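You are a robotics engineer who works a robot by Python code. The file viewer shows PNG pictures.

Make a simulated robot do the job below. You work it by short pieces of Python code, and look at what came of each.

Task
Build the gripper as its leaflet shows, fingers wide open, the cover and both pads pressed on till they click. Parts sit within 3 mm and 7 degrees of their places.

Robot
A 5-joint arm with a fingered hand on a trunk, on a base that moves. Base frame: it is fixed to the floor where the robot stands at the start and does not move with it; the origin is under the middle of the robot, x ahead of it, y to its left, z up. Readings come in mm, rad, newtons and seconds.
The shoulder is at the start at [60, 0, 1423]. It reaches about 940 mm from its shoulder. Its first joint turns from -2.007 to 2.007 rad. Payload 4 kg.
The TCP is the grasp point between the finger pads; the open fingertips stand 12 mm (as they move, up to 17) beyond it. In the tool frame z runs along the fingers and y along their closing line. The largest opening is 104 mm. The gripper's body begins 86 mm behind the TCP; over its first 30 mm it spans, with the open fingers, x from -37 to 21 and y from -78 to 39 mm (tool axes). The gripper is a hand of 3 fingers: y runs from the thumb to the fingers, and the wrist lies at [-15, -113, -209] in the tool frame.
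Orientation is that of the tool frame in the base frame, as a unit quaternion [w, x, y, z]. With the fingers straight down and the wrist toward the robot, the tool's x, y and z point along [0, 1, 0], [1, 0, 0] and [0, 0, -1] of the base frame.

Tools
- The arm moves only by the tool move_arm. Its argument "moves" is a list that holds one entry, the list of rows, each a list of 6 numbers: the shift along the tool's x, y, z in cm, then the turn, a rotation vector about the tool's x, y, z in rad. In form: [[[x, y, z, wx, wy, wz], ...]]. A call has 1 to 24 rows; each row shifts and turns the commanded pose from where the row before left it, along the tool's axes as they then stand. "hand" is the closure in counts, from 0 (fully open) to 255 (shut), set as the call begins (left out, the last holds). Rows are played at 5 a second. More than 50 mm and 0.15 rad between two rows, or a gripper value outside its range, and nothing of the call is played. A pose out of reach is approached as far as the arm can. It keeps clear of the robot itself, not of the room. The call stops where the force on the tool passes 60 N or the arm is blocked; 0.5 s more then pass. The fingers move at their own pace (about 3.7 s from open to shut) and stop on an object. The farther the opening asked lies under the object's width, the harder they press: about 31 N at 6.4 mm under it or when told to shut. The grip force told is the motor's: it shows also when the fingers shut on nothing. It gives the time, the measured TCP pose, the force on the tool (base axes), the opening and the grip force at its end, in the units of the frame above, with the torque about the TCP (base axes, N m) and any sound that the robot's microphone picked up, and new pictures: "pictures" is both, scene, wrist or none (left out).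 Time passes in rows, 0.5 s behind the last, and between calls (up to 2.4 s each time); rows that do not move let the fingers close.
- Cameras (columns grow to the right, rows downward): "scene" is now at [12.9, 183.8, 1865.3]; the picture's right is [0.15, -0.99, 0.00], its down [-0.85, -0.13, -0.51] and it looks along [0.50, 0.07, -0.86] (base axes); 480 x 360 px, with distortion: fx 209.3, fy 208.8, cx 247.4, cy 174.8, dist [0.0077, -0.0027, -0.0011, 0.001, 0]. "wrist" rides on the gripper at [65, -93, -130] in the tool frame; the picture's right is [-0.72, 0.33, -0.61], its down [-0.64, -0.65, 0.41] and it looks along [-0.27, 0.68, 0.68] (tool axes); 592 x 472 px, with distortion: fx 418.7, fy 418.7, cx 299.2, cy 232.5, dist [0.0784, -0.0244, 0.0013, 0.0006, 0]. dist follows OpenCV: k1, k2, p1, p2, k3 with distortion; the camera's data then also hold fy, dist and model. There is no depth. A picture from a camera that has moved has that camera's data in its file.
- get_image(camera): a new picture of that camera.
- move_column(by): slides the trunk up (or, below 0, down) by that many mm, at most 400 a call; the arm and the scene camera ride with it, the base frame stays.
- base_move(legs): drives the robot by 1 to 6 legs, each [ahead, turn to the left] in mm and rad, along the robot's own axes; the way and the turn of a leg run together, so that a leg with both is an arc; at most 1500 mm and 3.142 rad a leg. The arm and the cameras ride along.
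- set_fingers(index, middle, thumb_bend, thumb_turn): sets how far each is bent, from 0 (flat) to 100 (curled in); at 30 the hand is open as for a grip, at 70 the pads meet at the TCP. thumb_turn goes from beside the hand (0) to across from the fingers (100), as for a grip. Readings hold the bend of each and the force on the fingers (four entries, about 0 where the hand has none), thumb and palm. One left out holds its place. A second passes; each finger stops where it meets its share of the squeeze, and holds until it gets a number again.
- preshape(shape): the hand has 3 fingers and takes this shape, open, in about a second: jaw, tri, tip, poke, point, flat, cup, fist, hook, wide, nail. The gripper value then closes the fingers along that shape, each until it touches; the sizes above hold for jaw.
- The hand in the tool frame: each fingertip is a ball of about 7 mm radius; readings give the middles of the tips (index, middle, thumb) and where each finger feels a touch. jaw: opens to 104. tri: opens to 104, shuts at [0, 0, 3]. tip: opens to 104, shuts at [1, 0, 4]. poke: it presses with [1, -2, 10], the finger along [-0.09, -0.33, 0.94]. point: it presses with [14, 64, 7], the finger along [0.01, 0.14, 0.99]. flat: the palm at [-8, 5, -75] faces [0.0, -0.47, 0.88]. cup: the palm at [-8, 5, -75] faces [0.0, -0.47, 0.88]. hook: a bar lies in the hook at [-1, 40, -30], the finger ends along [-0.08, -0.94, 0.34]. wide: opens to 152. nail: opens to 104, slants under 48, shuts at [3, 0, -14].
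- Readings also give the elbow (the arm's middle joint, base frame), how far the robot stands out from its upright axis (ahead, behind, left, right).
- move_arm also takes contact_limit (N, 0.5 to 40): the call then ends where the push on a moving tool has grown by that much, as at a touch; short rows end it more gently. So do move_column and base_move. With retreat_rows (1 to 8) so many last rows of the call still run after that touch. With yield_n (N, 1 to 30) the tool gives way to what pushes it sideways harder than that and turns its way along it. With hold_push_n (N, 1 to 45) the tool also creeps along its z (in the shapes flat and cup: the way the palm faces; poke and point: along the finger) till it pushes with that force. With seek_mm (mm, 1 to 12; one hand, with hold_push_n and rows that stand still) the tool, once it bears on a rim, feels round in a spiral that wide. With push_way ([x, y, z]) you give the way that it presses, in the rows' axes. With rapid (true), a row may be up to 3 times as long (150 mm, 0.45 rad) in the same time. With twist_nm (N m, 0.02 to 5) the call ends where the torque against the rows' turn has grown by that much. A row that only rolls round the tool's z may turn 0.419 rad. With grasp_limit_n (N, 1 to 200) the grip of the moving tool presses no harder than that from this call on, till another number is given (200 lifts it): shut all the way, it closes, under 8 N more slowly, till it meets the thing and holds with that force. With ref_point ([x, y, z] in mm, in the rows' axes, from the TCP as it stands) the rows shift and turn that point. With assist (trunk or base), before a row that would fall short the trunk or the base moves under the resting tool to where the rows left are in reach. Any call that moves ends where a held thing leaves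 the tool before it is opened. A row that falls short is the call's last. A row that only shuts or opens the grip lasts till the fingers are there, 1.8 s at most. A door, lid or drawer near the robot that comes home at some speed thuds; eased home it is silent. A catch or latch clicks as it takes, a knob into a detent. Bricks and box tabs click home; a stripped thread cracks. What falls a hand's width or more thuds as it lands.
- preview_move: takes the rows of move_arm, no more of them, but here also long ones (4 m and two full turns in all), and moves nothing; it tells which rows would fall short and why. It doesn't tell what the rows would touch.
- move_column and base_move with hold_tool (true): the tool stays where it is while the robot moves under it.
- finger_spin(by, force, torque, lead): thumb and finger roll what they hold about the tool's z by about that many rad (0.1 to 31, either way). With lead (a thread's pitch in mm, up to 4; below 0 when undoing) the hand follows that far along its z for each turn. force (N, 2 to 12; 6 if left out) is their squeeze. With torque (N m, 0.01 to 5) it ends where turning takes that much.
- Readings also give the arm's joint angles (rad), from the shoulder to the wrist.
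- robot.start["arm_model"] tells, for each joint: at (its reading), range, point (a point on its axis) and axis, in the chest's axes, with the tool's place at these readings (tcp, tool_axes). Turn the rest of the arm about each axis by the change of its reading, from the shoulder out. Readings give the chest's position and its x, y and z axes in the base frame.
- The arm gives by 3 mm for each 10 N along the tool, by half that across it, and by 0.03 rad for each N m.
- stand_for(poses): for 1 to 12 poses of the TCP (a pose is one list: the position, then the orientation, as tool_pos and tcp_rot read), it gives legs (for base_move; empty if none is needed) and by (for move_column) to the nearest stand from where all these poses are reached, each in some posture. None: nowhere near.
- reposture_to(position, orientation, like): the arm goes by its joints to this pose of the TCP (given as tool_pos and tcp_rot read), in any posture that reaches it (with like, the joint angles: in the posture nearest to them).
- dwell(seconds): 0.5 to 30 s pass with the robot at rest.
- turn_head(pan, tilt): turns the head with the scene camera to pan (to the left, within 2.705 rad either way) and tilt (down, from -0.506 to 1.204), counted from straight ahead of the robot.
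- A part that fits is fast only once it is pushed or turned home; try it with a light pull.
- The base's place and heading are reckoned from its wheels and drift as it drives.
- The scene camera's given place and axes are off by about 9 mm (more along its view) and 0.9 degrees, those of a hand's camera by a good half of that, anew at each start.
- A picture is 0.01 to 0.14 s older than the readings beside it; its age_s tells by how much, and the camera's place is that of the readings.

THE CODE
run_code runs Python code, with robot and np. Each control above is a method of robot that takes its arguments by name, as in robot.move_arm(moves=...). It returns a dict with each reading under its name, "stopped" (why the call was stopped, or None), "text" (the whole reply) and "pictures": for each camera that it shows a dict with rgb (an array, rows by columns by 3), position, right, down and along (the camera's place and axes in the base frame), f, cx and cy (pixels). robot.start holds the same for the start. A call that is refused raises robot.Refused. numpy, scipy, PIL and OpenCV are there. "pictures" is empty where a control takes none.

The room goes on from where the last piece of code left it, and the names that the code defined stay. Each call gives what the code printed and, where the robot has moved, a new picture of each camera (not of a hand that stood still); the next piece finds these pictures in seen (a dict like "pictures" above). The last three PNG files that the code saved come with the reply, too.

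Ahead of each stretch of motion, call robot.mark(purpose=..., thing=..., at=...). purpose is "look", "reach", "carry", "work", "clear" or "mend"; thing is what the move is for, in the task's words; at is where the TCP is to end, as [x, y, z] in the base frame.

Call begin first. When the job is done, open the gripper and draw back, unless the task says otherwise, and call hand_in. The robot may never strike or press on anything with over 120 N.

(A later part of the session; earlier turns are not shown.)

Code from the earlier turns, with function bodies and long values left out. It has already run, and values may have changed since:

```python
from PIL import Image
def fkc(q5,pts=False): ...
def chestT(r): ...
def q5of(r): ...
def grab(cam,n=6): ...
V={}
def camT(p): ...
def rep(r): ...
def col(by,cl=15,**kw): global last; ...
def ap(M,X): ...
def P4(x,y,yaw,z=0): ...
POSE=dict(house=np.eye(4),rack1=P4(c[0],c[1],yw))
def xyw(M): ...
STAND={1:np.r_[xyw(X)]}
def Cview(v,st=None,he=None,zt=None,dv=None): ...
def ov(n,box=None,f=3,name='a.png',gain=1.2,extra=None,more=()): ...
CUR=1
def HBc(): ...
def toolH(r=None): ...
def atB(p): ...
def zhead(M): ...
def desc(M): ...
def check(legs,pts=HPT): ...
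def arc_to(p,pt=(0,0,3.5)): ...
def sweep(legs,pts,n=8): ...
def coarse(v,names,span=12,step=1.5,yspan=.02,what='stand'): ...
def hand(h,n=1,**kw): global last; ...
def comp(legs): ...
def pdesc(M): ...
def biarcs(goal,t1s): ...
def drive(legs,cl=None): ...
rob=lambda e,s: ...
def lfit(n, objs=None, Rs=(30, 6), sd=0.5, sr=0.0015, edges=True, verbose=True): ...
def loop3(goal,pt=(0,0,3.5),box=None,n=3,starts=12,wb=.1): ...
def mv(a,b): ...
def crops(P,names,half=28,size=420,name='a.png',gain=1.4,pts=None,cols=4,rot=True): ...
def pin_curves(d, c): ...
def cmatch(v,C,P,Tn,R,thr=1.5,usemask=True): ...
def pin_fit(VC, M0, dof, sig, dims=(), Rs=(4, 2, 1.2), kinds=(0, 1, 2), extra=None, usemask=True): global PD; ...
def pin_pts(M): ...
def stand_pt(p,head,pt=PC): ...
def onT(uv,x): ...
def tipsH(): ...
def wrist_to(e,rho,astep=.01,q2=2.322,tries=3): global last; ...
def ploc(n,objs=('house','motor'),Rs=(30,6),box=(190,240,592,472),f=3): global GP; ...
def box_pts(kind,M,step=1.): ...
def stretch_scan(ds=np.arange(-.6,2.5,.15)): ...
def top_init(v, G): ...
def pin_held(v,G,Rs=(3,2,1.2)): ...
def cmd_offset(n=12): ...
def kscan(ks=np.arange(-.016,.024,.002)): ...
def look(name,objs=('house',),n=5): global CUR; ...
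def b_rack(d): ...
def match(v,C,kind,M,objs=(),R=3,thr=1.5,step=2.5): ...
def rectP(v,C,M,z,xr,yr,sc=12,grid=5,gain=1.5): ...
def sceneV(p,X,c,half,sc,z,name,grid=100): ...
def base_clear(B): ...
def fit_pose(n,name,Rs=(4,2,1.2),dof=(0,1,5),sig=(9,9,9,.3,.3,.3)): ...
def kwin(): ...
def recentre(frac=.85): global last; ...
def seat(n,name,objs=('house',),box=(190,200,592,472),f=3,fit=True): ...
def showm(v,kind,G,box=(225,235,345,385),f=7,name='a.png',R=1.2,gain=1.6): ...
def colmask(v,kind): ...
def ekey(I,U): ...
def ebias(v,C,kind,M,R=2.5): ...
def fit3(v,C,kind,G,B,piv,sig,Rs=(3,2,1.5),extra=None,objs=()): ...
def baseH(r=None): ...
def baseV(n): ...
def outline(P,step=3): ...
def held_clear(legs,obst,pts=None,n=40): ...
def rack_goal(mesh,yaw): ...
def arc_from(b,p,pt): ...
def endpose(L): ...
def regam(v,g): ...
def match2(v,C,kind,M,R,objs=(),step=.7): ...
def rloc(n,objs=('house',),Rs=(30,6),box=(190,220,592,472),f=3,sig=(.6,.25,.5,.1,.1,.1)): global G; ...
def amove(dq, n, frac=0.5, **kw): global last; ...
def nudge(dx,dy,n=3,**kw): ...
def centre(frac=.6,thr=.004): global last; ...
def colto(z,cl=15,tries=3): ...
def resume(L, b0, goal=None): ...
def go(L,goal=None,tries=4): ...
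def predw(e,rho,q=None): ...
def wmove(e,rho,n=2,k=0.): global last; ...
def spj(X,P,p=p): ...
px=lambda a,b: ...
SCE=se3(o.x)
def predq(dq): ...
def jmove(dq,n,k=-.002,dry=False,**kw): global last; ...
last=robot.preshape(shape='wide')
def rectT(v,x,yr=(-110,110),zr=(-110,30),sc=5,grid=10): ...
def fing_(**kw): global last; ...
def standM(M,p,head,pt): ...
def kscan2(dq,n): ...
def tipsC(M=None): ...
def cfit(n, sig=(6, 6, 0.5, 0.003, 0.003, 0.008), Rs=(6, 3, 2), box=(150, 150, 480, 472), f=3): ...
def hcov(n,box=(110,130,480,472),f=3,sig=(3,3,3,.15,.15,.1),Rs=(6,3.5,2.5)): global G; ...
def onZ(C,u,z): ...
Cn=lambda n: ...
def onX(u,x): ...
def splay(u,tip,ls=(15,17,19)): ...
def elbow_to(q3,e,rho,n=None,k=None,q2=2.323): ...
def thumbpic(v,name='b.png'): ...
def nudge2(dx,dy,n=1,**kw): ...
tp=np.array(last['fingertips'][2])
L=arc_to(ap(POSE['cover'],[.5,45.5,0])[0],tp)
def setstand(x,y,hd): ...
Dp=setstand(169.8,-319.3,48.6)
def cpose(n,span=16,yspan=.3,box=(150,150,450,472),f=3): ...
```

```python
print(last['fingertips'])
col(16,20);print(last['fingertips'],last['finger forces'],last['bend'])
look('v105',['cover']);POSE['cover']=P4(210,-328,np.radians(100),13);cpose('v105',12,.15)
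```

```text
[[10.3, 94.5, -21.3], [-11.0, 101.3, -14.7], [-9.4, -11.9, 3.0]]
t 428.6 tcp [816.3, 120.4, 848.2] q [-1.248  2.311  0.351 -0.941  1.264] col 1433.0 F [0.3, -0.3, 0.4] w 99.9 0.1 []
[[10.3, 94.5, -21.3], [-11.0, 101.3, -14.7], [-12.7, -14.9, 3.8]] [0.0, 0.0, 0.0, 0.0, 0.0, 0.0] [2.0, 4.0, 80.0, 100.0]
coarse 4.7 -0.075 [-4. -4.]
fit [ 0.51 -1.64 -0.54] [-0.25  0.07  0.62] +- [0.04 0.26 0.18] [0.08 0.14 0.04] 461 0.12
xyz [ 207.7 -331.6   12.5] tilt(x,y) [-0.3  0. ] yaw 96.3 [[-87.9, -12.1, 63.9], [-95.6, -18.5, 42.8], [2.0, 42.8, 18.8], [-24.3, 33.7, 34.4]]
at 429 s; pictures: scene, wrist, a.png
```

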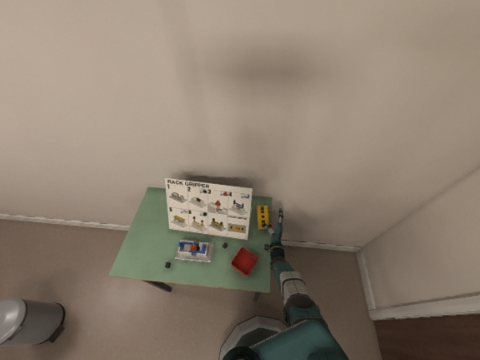

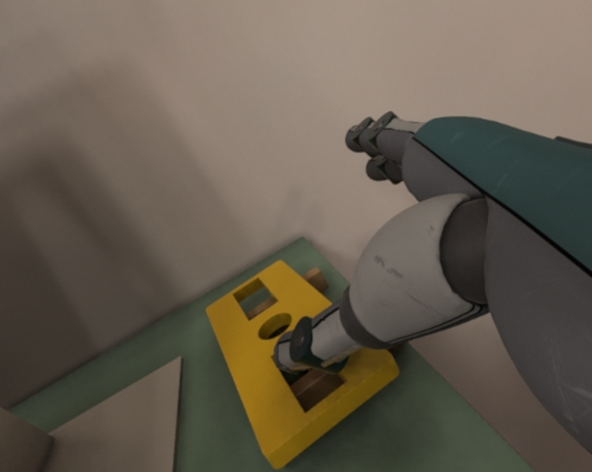

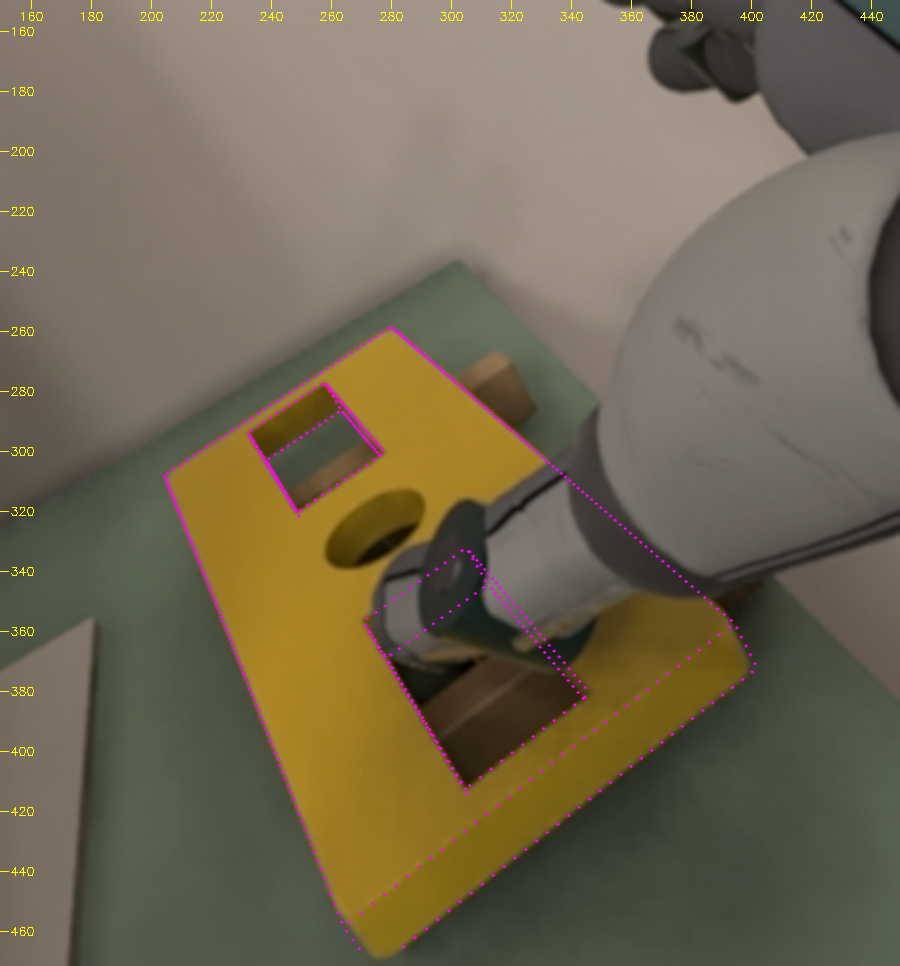

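```python
POSE['cover']=P4(207.7,-331.6,np.radians(96.3),13);C=Cview(V['v105'])
print('plate',onZ(C,(181,356),1),'table corner',onZ(C,(302.5,236.5),-.9),'batten end',onZ(C,(316,267),12.65))
ims=[rectP(V[n],Cview(V[n]),np.eye(4),12.65,(120,290),(-395,-255),4,10,1.5) for n in ['v99','v105']];Image.fromarray(np.hstack(ims)).save('a.png')
p=grab('scene',6);X=HBc()@camT(p)@SCE
sceneV(p,X,(0,-300),(260,200),2.2,26.5,'b.png',50)
crops([-15,-305,15],['v28','v29','v30','v32','v24','v25','v26','v27','v33'],half=60,size=450,cols=3,name='c.png',pts=np.array([[-15,-312,26.5],[32,-233,26.5],[-95,-268,26.5],[-48,-186,26.5]]))
```

```text
plate [ 268.743 -267.174] table corner [ 342.601 -380.471] batten end [ 254.569 -369.318]
at 429 s; pictures: a.png, b.png, c.png
```

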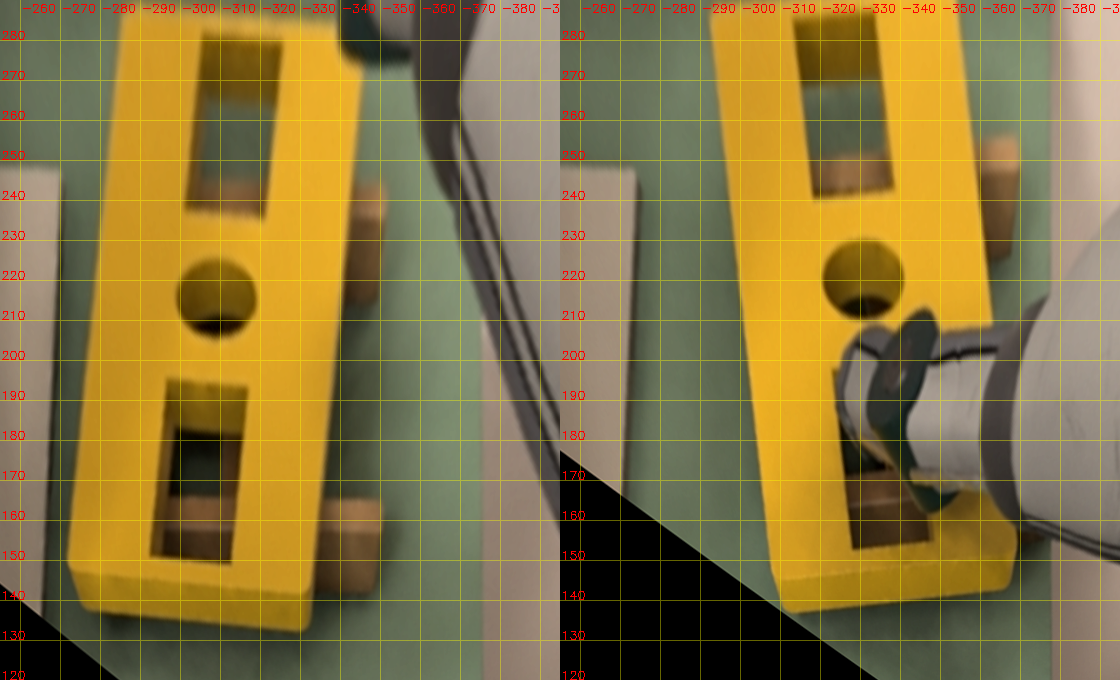

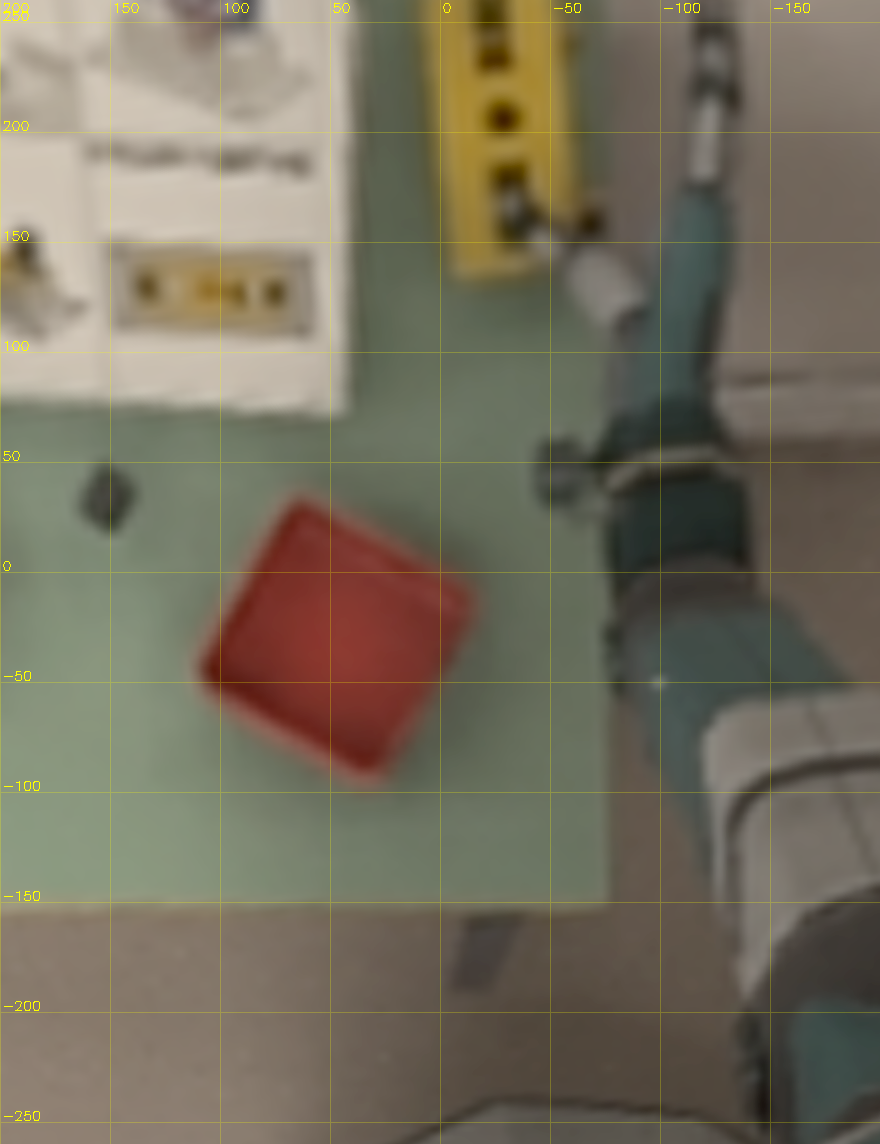

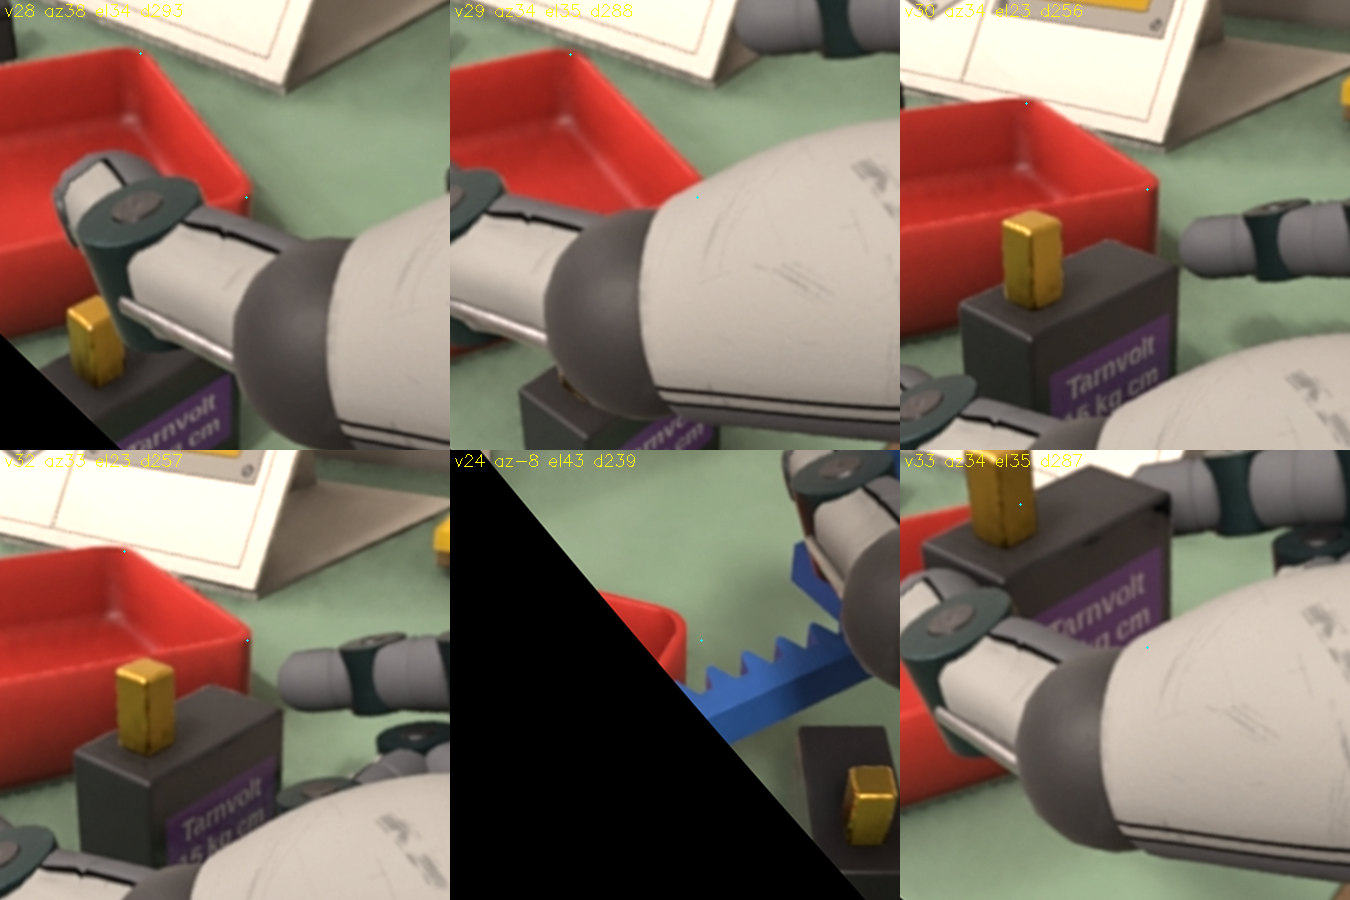

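```python
print(tipsC(),last['fingertips'])
colto(last['chest position'][2]-(tipsC()[2][2]-10.8),1.5);print(tipsC(),last['finger forces'],last['fingertips'])
```

```text
[[-87.8, -11.9, 63.5], [-95.5, -18.3, 42.4], [2.0, 42.9, 18.1], [-24.3, 33.8, 33.7]] [[10.3, 94.5, -21.3], [-11.0, 101.3, -14.7], [-12.7, -14.9, 3.8]]
q2 2.311 win (np.float64(0.002), np.float64(0.026))
t 429.3 tcp [816.3, 120.4, 848.2] q [-1.248  2.311  0.351 -0.941  1.264] col 1433.0 F [-0.5, -0.8, 0.4] w 99.6 0.0 []
t 430.5 tcp [818.2, 121.1, 839.5] q [-1.248  2.321  0.326 -0.929  1.264] col 1427.7 F [-0.1, 0.5, 1.5] w 98.8 0.6 ['touch: [-, -, [-22.1, -23.5, -16.8]]']
[[-87.1, -14.7, 59.7], [-94.8, -21.2, 38.7], [-0.1, 40.1, 12.4], [-23.5, 30.9, 29.9]] [0.0, 0.1, 0.0, 0.1, 1.2, 0.0] [[10.3, 94.5, -21.3], [-11.0, 101.3, -14.7], [-15.3, -13.1, 2.5]]
at 431 s; pictures: scene, wrist
```

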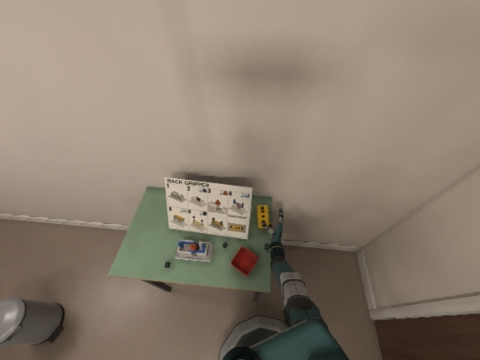

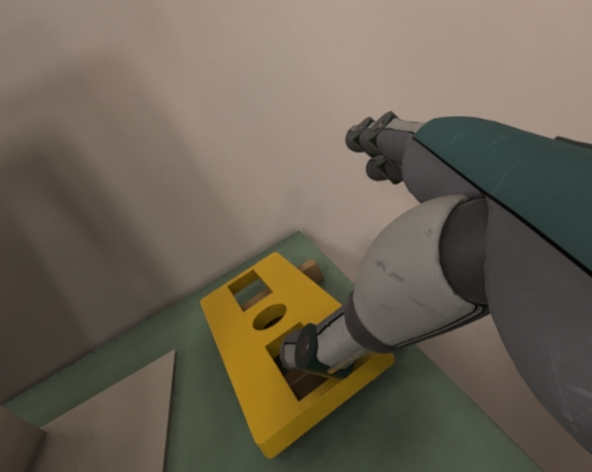

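```python
col(1.8,5);print(tipsC(),last['finger forces'],last['fingertips'])
if last['finger forces'][4]<.6:
    drive([[0,-.034]],2.5);print(tipsC(),last['finger forces'],last['fingertips'])
    look('v106',['cover']);POSE['cover']=P4(208,-338,np.radians(104),13);cpose('v106',12,.2)
```

```text
t 431.6 tcp [818.2, 121.0, 843.9] q [-1.248  2.311  0.349 -0.941  1.264] col 1427.3 F [0.5, -0.1, -0.5] w 99.8 0.0 []
[[-86.3, -12.8, 58.6], [-94.0, -19.3, 37.6], [1.5, 42.2, 10.2], [-22.8, 32.8, 28.8]] [0.0, 0.0, 0.1, 0.0, 0.2, 0.1] [[10.3, 94.5, -21.3], [-11.0, 101.3, -14.7], [-16.1, -14.0, 3.2]]
q2 2.311 win (np.float64(-0.004), np.float64(0.008))
t 432.4 tcp [830.4, 100.3, 843.1] q [-1.248  2.311  0.349 -0.941  1.265] col 1427.3 F [-0.7, 0.0, 0.9] w 99.8 0.4 []
  base want [-496.509 -408.255   -1.155] odom [-496.688 -408.388   -1.156] xyz [ 177.  -364.7   41.5] head 44.9 e 17.5 rho 8.5
[[-111.4, -9.2, 58.6], [-119.4, -15.4, 37.6], [-21.8, 42.7, 10.3], [-46.3, 34.2, 28.9]] [0.0, 0.1, 0.0, 0.0, 0.2, 0.0] [[10.3, 94.5, -21.3], [-11.0, 101.3, -14.7], [-16.1, -14.0, 3.2]]
coarse 4.4 0.1 [-2. -6.]
fit [-0.02 -0.34 -0.26] [-0.44  0.24 -0.01] +- [0.05 0.23 0.16] [0.07 0.16 0.05] 449 0.24
xyz [ 206.2 -343.7   12.7] tilt(x,y) [-0.5  0.1] yaw 109.7 [[-99.9, 10.9, 58.6], [-109.0, 6.9, 37.5], [-0.5, 41.0, 10.9], [-26.4, 38.3, 29.3]]
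at 432 s; pictures: scene, wrist, a.png
```

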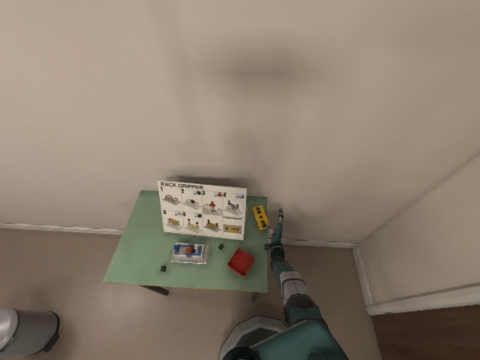

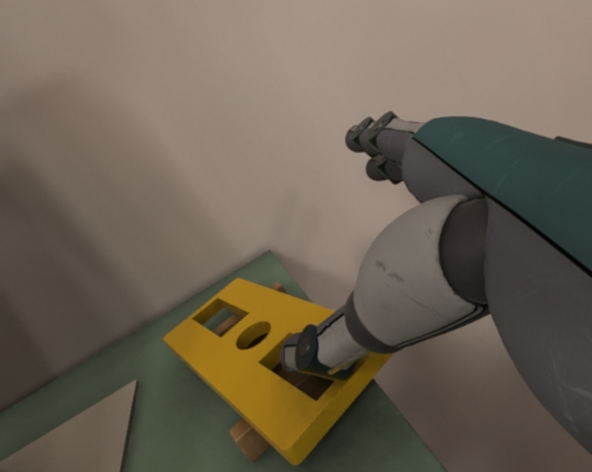

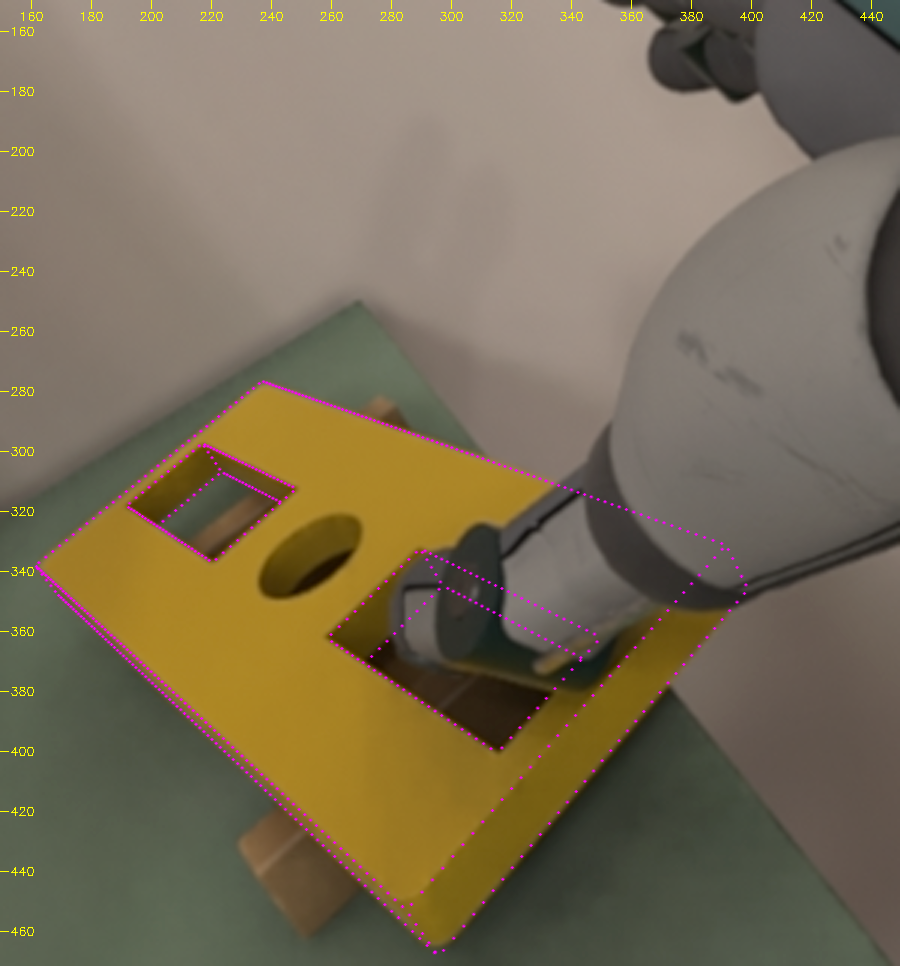

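```python
C=Cview(V['v106']);a=(onZ(C,(229,431),12.65)+onZ(C,(235,441),12.65))/2;b_=(onZ(C,(277,282),12.65)+onZ(C,(281,286),12.65))/2;ce=(a+b_)/2;dd=b_-a
print(a,b_,'stand',ce,np.degrees(np.arctan2(dd[1],dd[0]))+np.degrees(np.arctan2(68,78)),np.linalg.norm(dd),'table corner',onZ(C,(269,250),-.9))
if ce[1]>-348:
    drive([[0,-.016]],2.5);print(last['finger forces'],last['fingertips'])
    look('v107',['cover']);POSE['cover']=P4(206,-348,np.radians(116),13);cpose('v107',8,.1,(130,200,430,472))
```

```text
[ 162.666 -320.465] [ 254.022 -368.529] stand [ 208.344 -344.497] 13.331976199592265 103.22821488196007 table corner [ 345.686 -378.34 ]
q2 2.311 win (np.float64(0.004), np.float64(0.03))
t 433.1 tcp [829.7, 100.7, 842.3] q [-1.248  2.318  0.339 -0.934  1.264] col 1427.3 F [-0.1, 0.5, -0.6] w 99.8 0.2 []
t 433.8 tcp [835.4, 91.2, 842.7] q [-1.248  2.316  0.339 -0.935  1.264] col 1427.3 F [-0.2, 0.1, -0.1] w 99.9 0.1 []
  base want [-496.732 -408.254   -1.171] odom [-496.688 -408.388   -1.171] xyz [ 177.7 -375.3   41.2] head 44.0 e 17.6 rho 8.6
[0.0, 0.0, 0.0, 0.0, 0.1, 0.0] [[10.3, 94.5, -21.3], [-11.0, 101.3, -14.7], [-16.1, -14.0, 3.2]]
coarse 5.3 0.0 [ 0. -2.]
fit [ 0.21  0.14 -0.45] [-0.34  0.22 -0.06] +- [0.07 0.22 0.16] [0.08 0.16 0.05] 448 0.12
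xyz [ 205.8 -349.9   12.6] tilt(x,y) [-0.4  0.1] yaw 115.9 [[-102.7, 24.1, 58.5], [-112.2, 21.2, 37.4], [-0.4, 41.6, 10.6], [-26.4, 42.1, 29.1]]
at 434 s; pictures: scene, wrist, a.png
```

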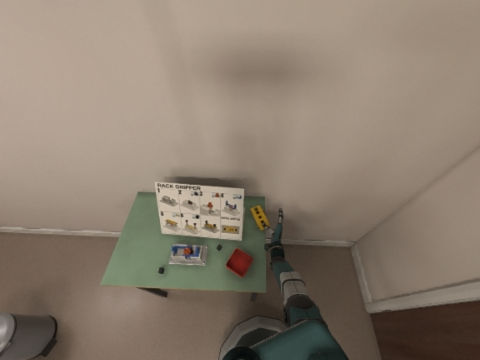

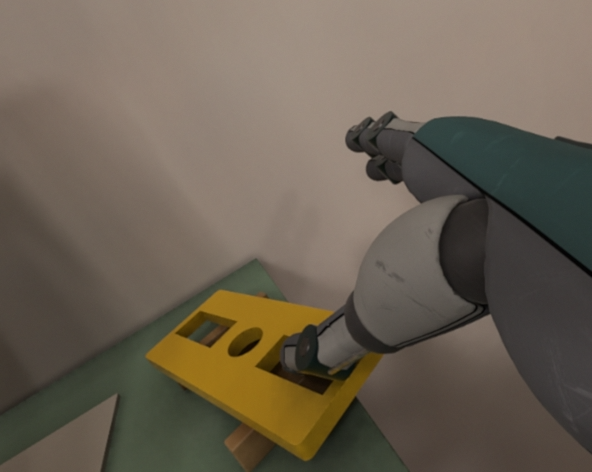

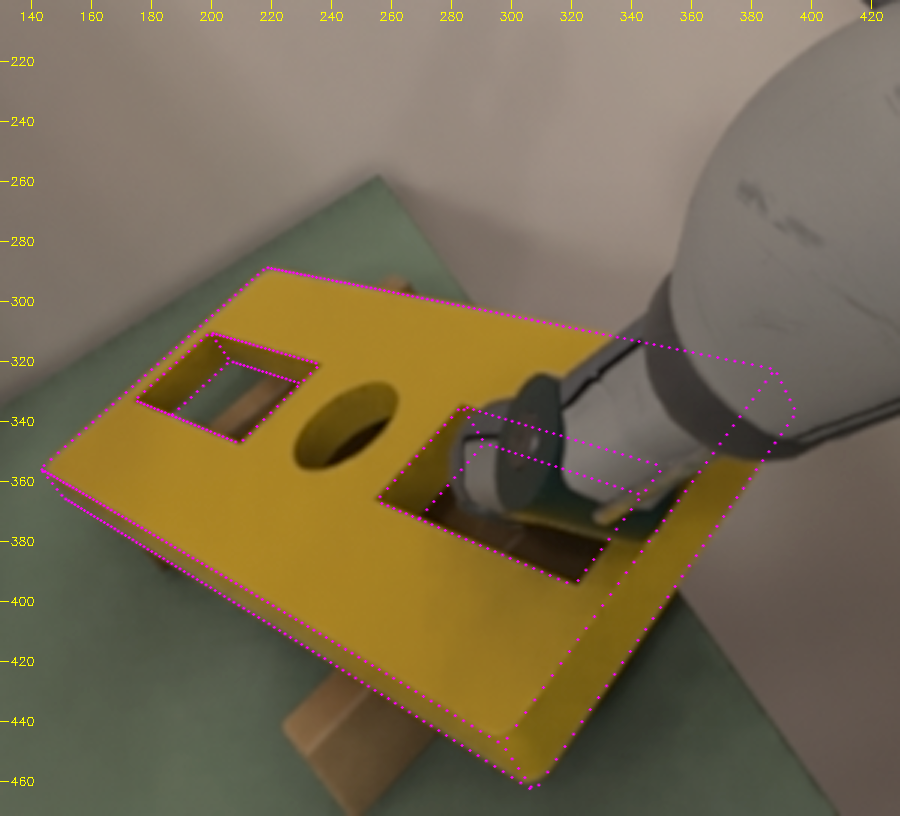

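```python
POSE['cover']=P4(205.8,-349.9,np.radians(115.9),13);C=Cview(V['v107'])
bt=np.array([np.r_[onZ(C,u,12.65),12.65] for u in [(223.5,441.5),(231,451.5),(260,291)]]);print(bt,ap(np.linalg.inv(POSE['cover']),bt))
CP=np.array([-5.5,0,3.5]);pe=ap(POSE['cover'],[0,12,5])[0]
robot.mark(purpose='reach',thing='cover',at=atB(pe+[0,0,6]))
colto(last['chest position'][2]+14,None)
last=robot.preshape(shape='jaw');rep(last);print(last['fingertips'],tipsC())
g=stand_pt(pe,np.radians(27.5),CP);print(g,base_clear(g[None]),baseH())
for L in biarcs(g,np.arange(-.4,.15,.05)):
    S=sweep(L,[CP],8)[:,0];print(L.round(3).tolist(),np.round(check(L)),S[8].round())
```

```text
[[ 163.729 -327.302   12.65 ]
 [ 156.73  -329.385   12.65 ]
 [ 259.638 -368.332   12.65 ]] [[ 38.705  27.975  -0.35 ]
 [ 39.888  35.18   -0.35 ]
 [-40.097 -40.379  -0.35 ]]
q2 2.316 win (np.float64(0.004), np.float64(0.018))
t 434.1 tcp [835.4, 91.2, 842.6] q [-1.248  2.316  0.339 -0.935  1.264] col 1427.3 F [0.1, -0.2, -0.2] w 99.9 0.0 []
t 435.0 tcp [834.8, 91.3, 857.3] q [-1.248  2.318  0.335 -0.934  1.264] col 1441.6 F [-0.3, -0.3, 0.3] w 99.9 0.2 []
t 435.9 tcp [834.7, 91.3, 857.4] q [-1.248  2.318  0.337 -0.934  1.264] col 1441.6 F [-0.2, 0.1, -0.5] w 96.1 0.0 []
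[[7.5, 61.1, 1.1], [-10.9, 60.0, 4.2], [-2.0, -58.3, 1.3]] [[-65.5, 14.9, 57.5], [-67.9, 16.9, 39.1], [44.6, 53.9, 30.8], [-10.5, 34.7, 35.5]]
[-462.248 -194.791   -1.46 ] [46.255] [-496.554 -408.344   -1.171]
[[321.638, -0.4], [-527.758, 0.111]] [-10.  32.] [ 202. -953.   48.]
[[357.862, -0.35], [-562.515, 0.061]] [-12.  32.] [ 229. -955.   48.]
[[393.831, -0.3], [-597.021, 0.011]] [-12.  32.] [ 256. -956.   48.]
[[429.545, -0.25], [-631.275, -0.039]] [-13.  32.] [ 283. -955.   48.]
[[465.006, -0.2], [-665.276, -0.089]] [-15.  32.] [ 310. -953.   48.]
[[500.215, -0.15], [-699.026, -0.139]] [-38.  32.] [ 336. -949.   48.]
[[535.171, -0.1], [-732.524, -0.189]] [-67.  32.] [ 363. -945.   48.]
[[569.874, -0.05], [-765.769, -0.239]] [-95.  32.] [ 389. -939.   48.]
[[604.327, -0.0], [-798.76, -0.289]] [-121.   32.] [ 414. -931.   48.]
[[638.527, 0.05], [-831.498, -0.339]] [-146.   32.] [ 440. -922.   48.]
[[672.475, 0.1], [-863.981, -0.389]] [-170.   32.] [ 465. -912.   48.]
at 436 s; pictures: scene, wrist
```

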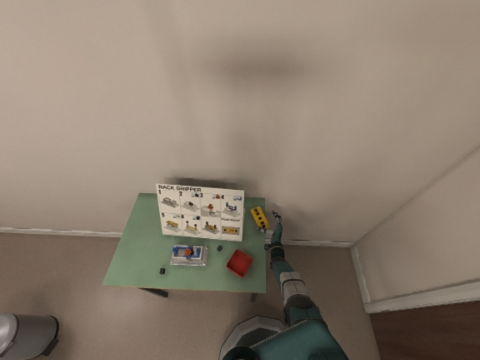

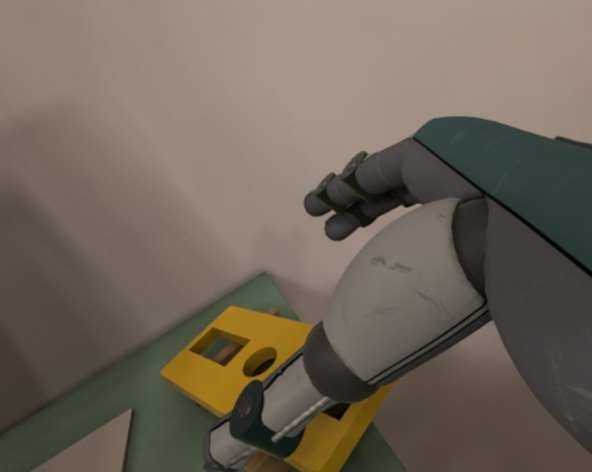

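```python
M,d=predw(16.3,8.3);q=q5of(last);a=2.622-q[1]-q[2];dq=np.array([0,0,a,-a+d[0],d[1]]);print(dq,desc(predq(dq)));k=kscan2(dq,1)
jmove(dq,1,k=float(np.clip(k,-.004,.006)),hand=40)
pe=ap(POSE['cover'],[0,17,5])[0];g=stand_pt(pe,np.radians(27),CP);print(g,base_clear(g[None]))
L=loop3(g,CP,box=(-100,260,-1000,-325),n=3,wb=.4)
for L2_ in biarcs(g,np.arange(-1.1,-.55,.1)):
    S=sweep(L2_,[CP],8)[:,0];print(L2_.round(3).tolist(),np.round(check(L2_)),S[8].round())
```

```text
[ 0.     0.    -0.033  0.018  0.018] xyz [ 187.4 -374.3   65.6] head 43.7 e 16.3 rho 8.3
1 ............|...ooooooooo
t 436.9 tcp [841.4, 95.3, 863.3] q [-1.248  2.318  0.312 -0.92   1.272] col 1441.6 F [-0.4, -0.4, 0.0] w 88.5 0.1 ["out of reach, approached as far as the arm can: row 1 (row 1: the arm would meet the robot's body; short by 5.0 mm and 0.0 rad)"]
xyz [ 184.8 -374.4   62.8] head 43.9 e 16.8 rho 8.6
[-473.551 -191.695   -1.466] [57.48]
loop [[1.726, -0.352], [-222.605, -0.305], [2.244, 0.362]] via [[187.0, -374.0], [157.0, -613.0], [89.0, -579.0], [191.0, -357.0]] clear [37. 34.]
[[-295.835, -1.1], [65.921, 0.805]] [49. 34.] [-114. -724.   57.]
[[-216.915, -1.0], [-10.214, 0.705]] [42. 34.] [ -78. -758.   57.]
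[[-138.957, -0.9], [-85.434, 0.605]] [31. 34.] [ -38. -788.   57.]
[[-61.943, -0.8], [-159.752, 0.505]] [23. 34.] [   4. -814.   57.]
[[14.144, -0.7], [-233.178, 0.405]] [16. 34.] [  49. -836.   57.]
[[89.317, -0.6], [-305.72, 0.305]] [11. 34.] [  96. -853.   57.]
at 437 s; pictures: scene, wrist
```

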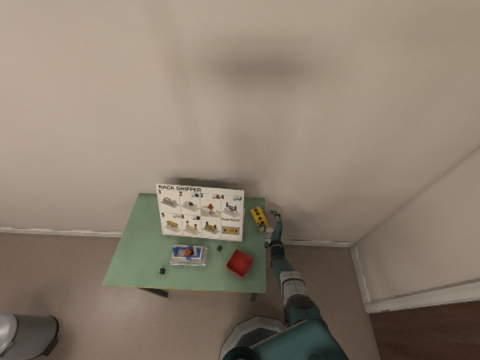

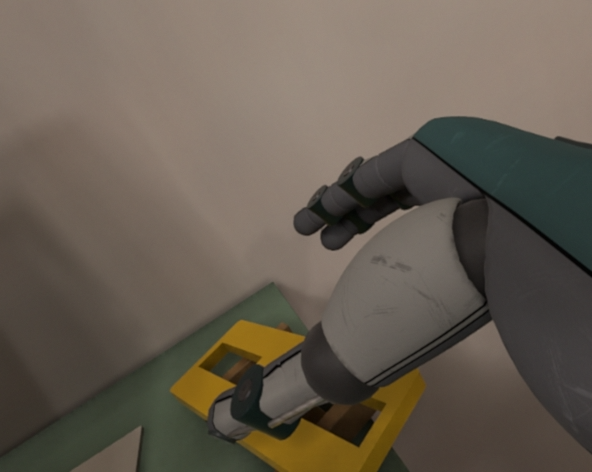

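```python
L[0,0]=0;L[2]=[0,L[2,1]-.085];go(L)
v=look('v108',['cover'])
try: lfit('v108',Rs=(60,6),edges=False)
except Exception as ex: print(ex)
ov('v108',None,2)
```

```text
q2 2.318 win (np.float64(-0.002), np.float64(0.01))
t 437.4 tcp [841.4, 95.3, 863.1] q [-1.248  2.318  0.312 -0.92   1.272] col 1441.6 F [0.4, -0.8, 0.2] w 87.5 0.0 []
t 440.1 tcp [919.6, -118.9, 863.4] q [-1.244  2.325  0.302 -0.916  1.281] col 1441.6 F [0.0, 0.2, -0.2] w 88.3 0.1 ["stopped in leg 2: the robot was blocked (arm near the robot's body); the commanded pose is now the measured one"]
  base want [-473.647 -187.75    -1.551] odom [-496.644 -408.522   -1.503] xyz [ 157.3 -601.    61.9] head 24.5 e 16.6 rho 8.1
no leaflet
resume [[-221.426, -0.341], [-1.619, 0.293]] [39. 86.]
q2 2.325 win (np.float64(-0.004), np.float64(0.02))
t 440.4 tcp [919.5, -118.9, 863.4] q [-1.244  2.325  0.302 -0.916  1.281] col 1441.6 F [-0.1, 0.1, 0.5] w 88.3 0.0 []
t 444.0 tcp [852.5, -6.9, 864.4] q [-1.248  2.323  0.302 -0.915  1.281] col 1441.5 F [-0.5, 0.6, 0.6] w 88.4 0.1 ["stopped in leg 2: the robot was blocked (arm near the robot's body); the commanded pose is now the measured one"]
  base want [-473.875 -187.63    -1.551] odom [-473.061 -190.494   -1.645] xyz [ 148.8 -471.9   62.9] head 16.6 e 16.5 rho 8.2
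no leaflet
resume [[-2.723, 0.095]] [50. 84.]
q2 2.323 win (np.float64(0.0), np.float64(0.02))
t 444.3 tcp [852.5, -7.2, 864.4] q [-1.248  2.323  0.302 -0.915  1.281] col 1441.5 F [0.0, -0.1, -0.2] w 88.4 0.1 []
t 445.3 tcp [847.3, 57.9, 864.3] q [-1.248  2.337  0.272 -0.899  1.281] col 1441.5 F [-0.6, 0.4, -0.2] w 88.4 0.0 []
  base want [-473.212 -188.22    -1.551] odom [-473.997 -189.686   -1.551] xyz [ 172.6 -411.3   63. ] head 22.0 e 16.5 rho 8.2
no leaflet
at 445 s; pictures: scene, wrist, a.png
```

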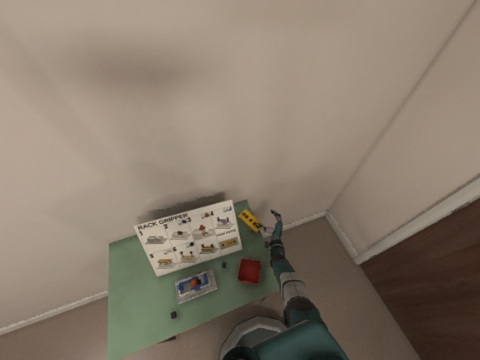

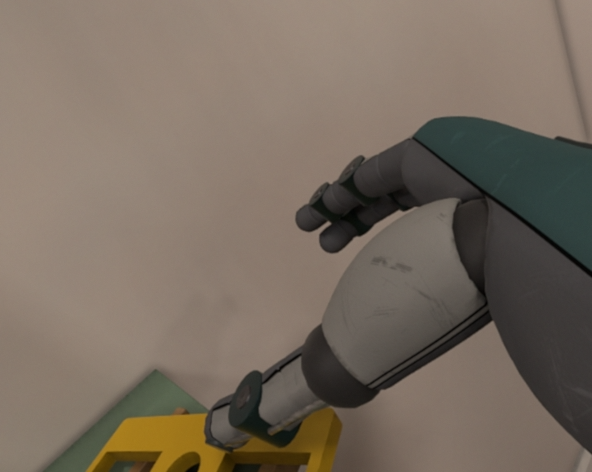

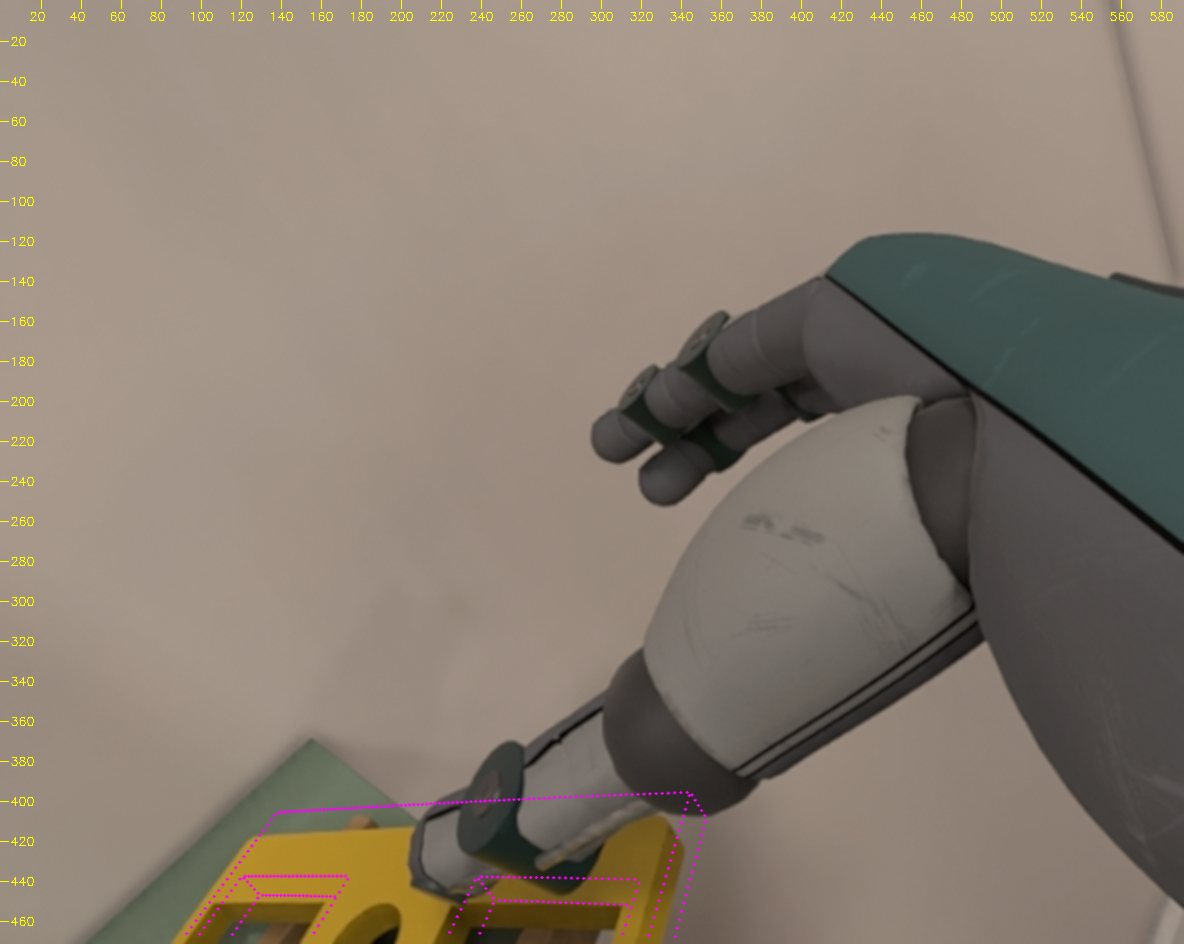

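```python
coarse(v,['cover'],14,1.5,.03,'stand');cfit('v108',box=(60,330,400,472))
L=arc_to(pe,CP)
```

```text
coarse 4.3 0.03 [-0.5  7. ]
fit [-0.05 -0.42  0.22] [-0.21 -0.04 -0.64] +- [0.27 0.3  0.32] [0.13 0.16 0.14] 154 0.11
xyz [ 172.  -417.6   63.1] head 20.9 e 16.7 rho 8.2 [ 0.02  0.   -0.01 -0.   -0.   -0.  ] [[-97.2, 59.3, 62.7], [-97.8, 63.7, 45.7], [5.1, 53.1, 41.8], [-47.1, 58.3, 43.9]]
arc [-7.258  0.081] final head 25.59456317957034
at 445 s; pictures: a.png
```

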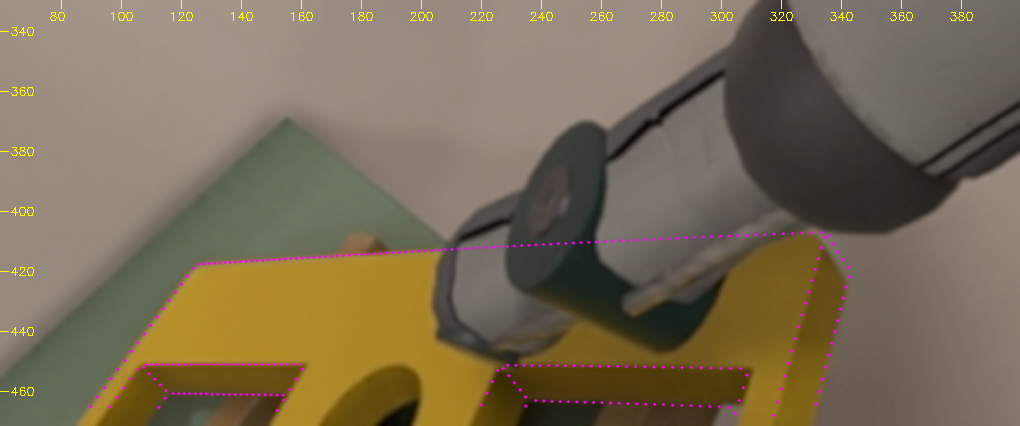

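```python
drive(L,3)
if not last['stopped']: colto(last['chest position'][2]-22,2.5)
v=look('v109',['cover']);cfit('v109',box=(80,200,420,472));print(last['fingertips'])
```

```text
q2 2.337 win (np.float64(-0.018), np.float64(0.048))
t 445.9 tcp [847.1, 57.9, 864.4] q [-1.248  2.337  0.272 -0.899  1.281] col 1442.0 F [0.1, -0.4, -0.6] w 88.4 0.0 []
t 447.1 tcp [832.8, 118.7, 863.4] q [-1.248  2.337  0.272 -0.899  1.281] col 1441.4 F [0.8, -0.1, 0.4] w 88.4 0.1 []
  base want [-469.507 -175.831   -1.489] odom [-470.289 -175.05    -1.489] xyz [ 188.8 -356.6   63.1] head 25.5 e 16.5 rho 8.2
q2 2.337 win (np.float64(-0.018), np.float64(0.048))
t 447.4 tcp [832.9, 118.5, 863.3] q [-1.248  2.337  0.272 -0.899  1.281] col 1441.4 F [0.3, -0.7, 0.5] w 88.4 0.0 []
t 449.2 tcp [832.4, 117.8, 842.4] q [-1.248  2.339  0.269 -0.897  1.281] col 1419.0 F [-0.4, -0.4, -0.1] w 88.4 0.1 []
fit [ 0.14  0.86 -1.09] [-0.27 -0.2  -0.03] +- [0.2  0.21 0.2 ] [0.1  0.1  0.09] 290 0.13
xyz [ 189.  -356.7   41.4] head 25.6 e 16.8 rho 8.3 [ 1.11  0.17 -0.33 -0.   -0.   -0.  ] [[-49.6, 13.3, 41.1], [-50.6, 17.7, 24.1], [52.7, 15.3, 19.9], [0.3, 16.4, 22.1]]
[[6.5, 52.1, 3.4], [-11.0, 50.7, 4.1], [-0.1, -52.2, 2.6]]
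at 449 s; pictures: scene, wrist, a.png
```

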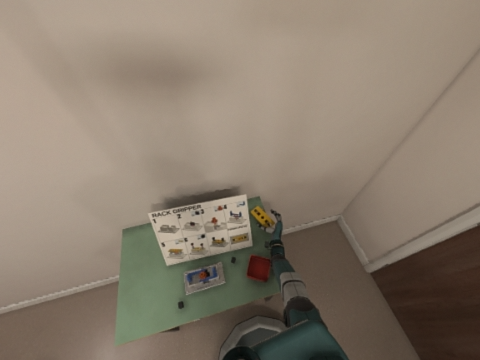

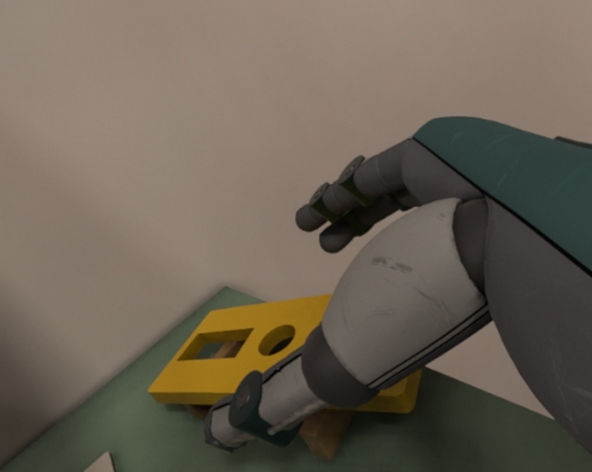

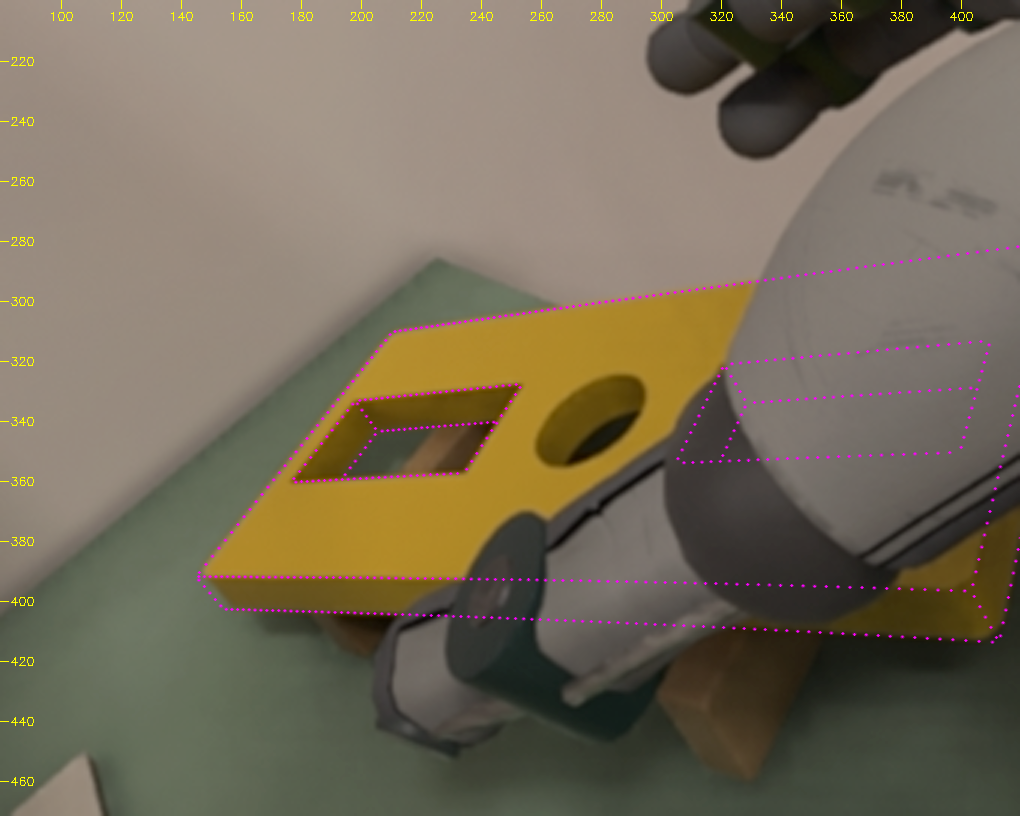

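```python
hand(88,1,grasp_limit_n=25)
colto(last['chest position'][2]-17,1.5);print(last['finger forces'])
v=look('v110',['cover']);cfit('v110',sig=(3,3,1,.003,.003,.008),box=(80,200,420,472));print(last['fingertips'])
```

```text
t 450.5 tcp [832.4, 117.8, 842.5] q [-1.248  2.339  0.269 -0.897  1.281] col 1419.2 F [0.3, -0.7, -0.1] w 68.8 0.2 ['mean force: [-0.16, -0.01, 0.05]']
   [[6.3, 40.7, 4.2], [-10.7, 40.0, 4.0], [0.0, -40.9, 3.0]] [0.1, 0.0, 0.0, 0.1, 0.1, 0.1]
q2 2.339 win (np.float64(-0.018), np.float64(0.048))
t 450.8 tcp [832.3, 117.8, 842.5] q [-1.248  2.339  0.269 -0.897  1.281] col 1419.2 F [0.4, 0.6, -0.2] w 68.9 0.0 []
t 452.7 tcp [833.2, 118.5, 826.5] q [-1.248  2.34   0.267 -0.897  1.281] col 1403.8 F [0.2, -0.6, -0.6] w 69.0 0.0 ['the wrist leant on something, up to 7 N', 'stopped: the arm was blocked (hand on something outside, left, 0.83 m up); the commanded pose is now the measured one']
[0.1, 0.1, 0.1, 0.0, 0.0, 0.0]
fit [-1.06 -2.51 -0.04] [-0.16  0.05 -0.38] +- [0.36 0.65 0.26] [0.14 0.13 0.21] 297 0.14
xyz [ 187.2 -356.3   25.2] head 26.0 e 16.7 rho 8.1 [ 0.09  0.01 -0.03  0.   -0.    0.  ] [[-37.2, 13.6, 22.8], [-39.7, 18.1, 6.3], [42.8, 16.7, 5.6], [1.5, 17.7, 6.0]]
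[[6.3, 40.7, 4.2], [-10.9, 40.8, 4.7], [0.0, -40.9, 3.0]]
at 453 s; pictures: scene, wrist, a.png
```

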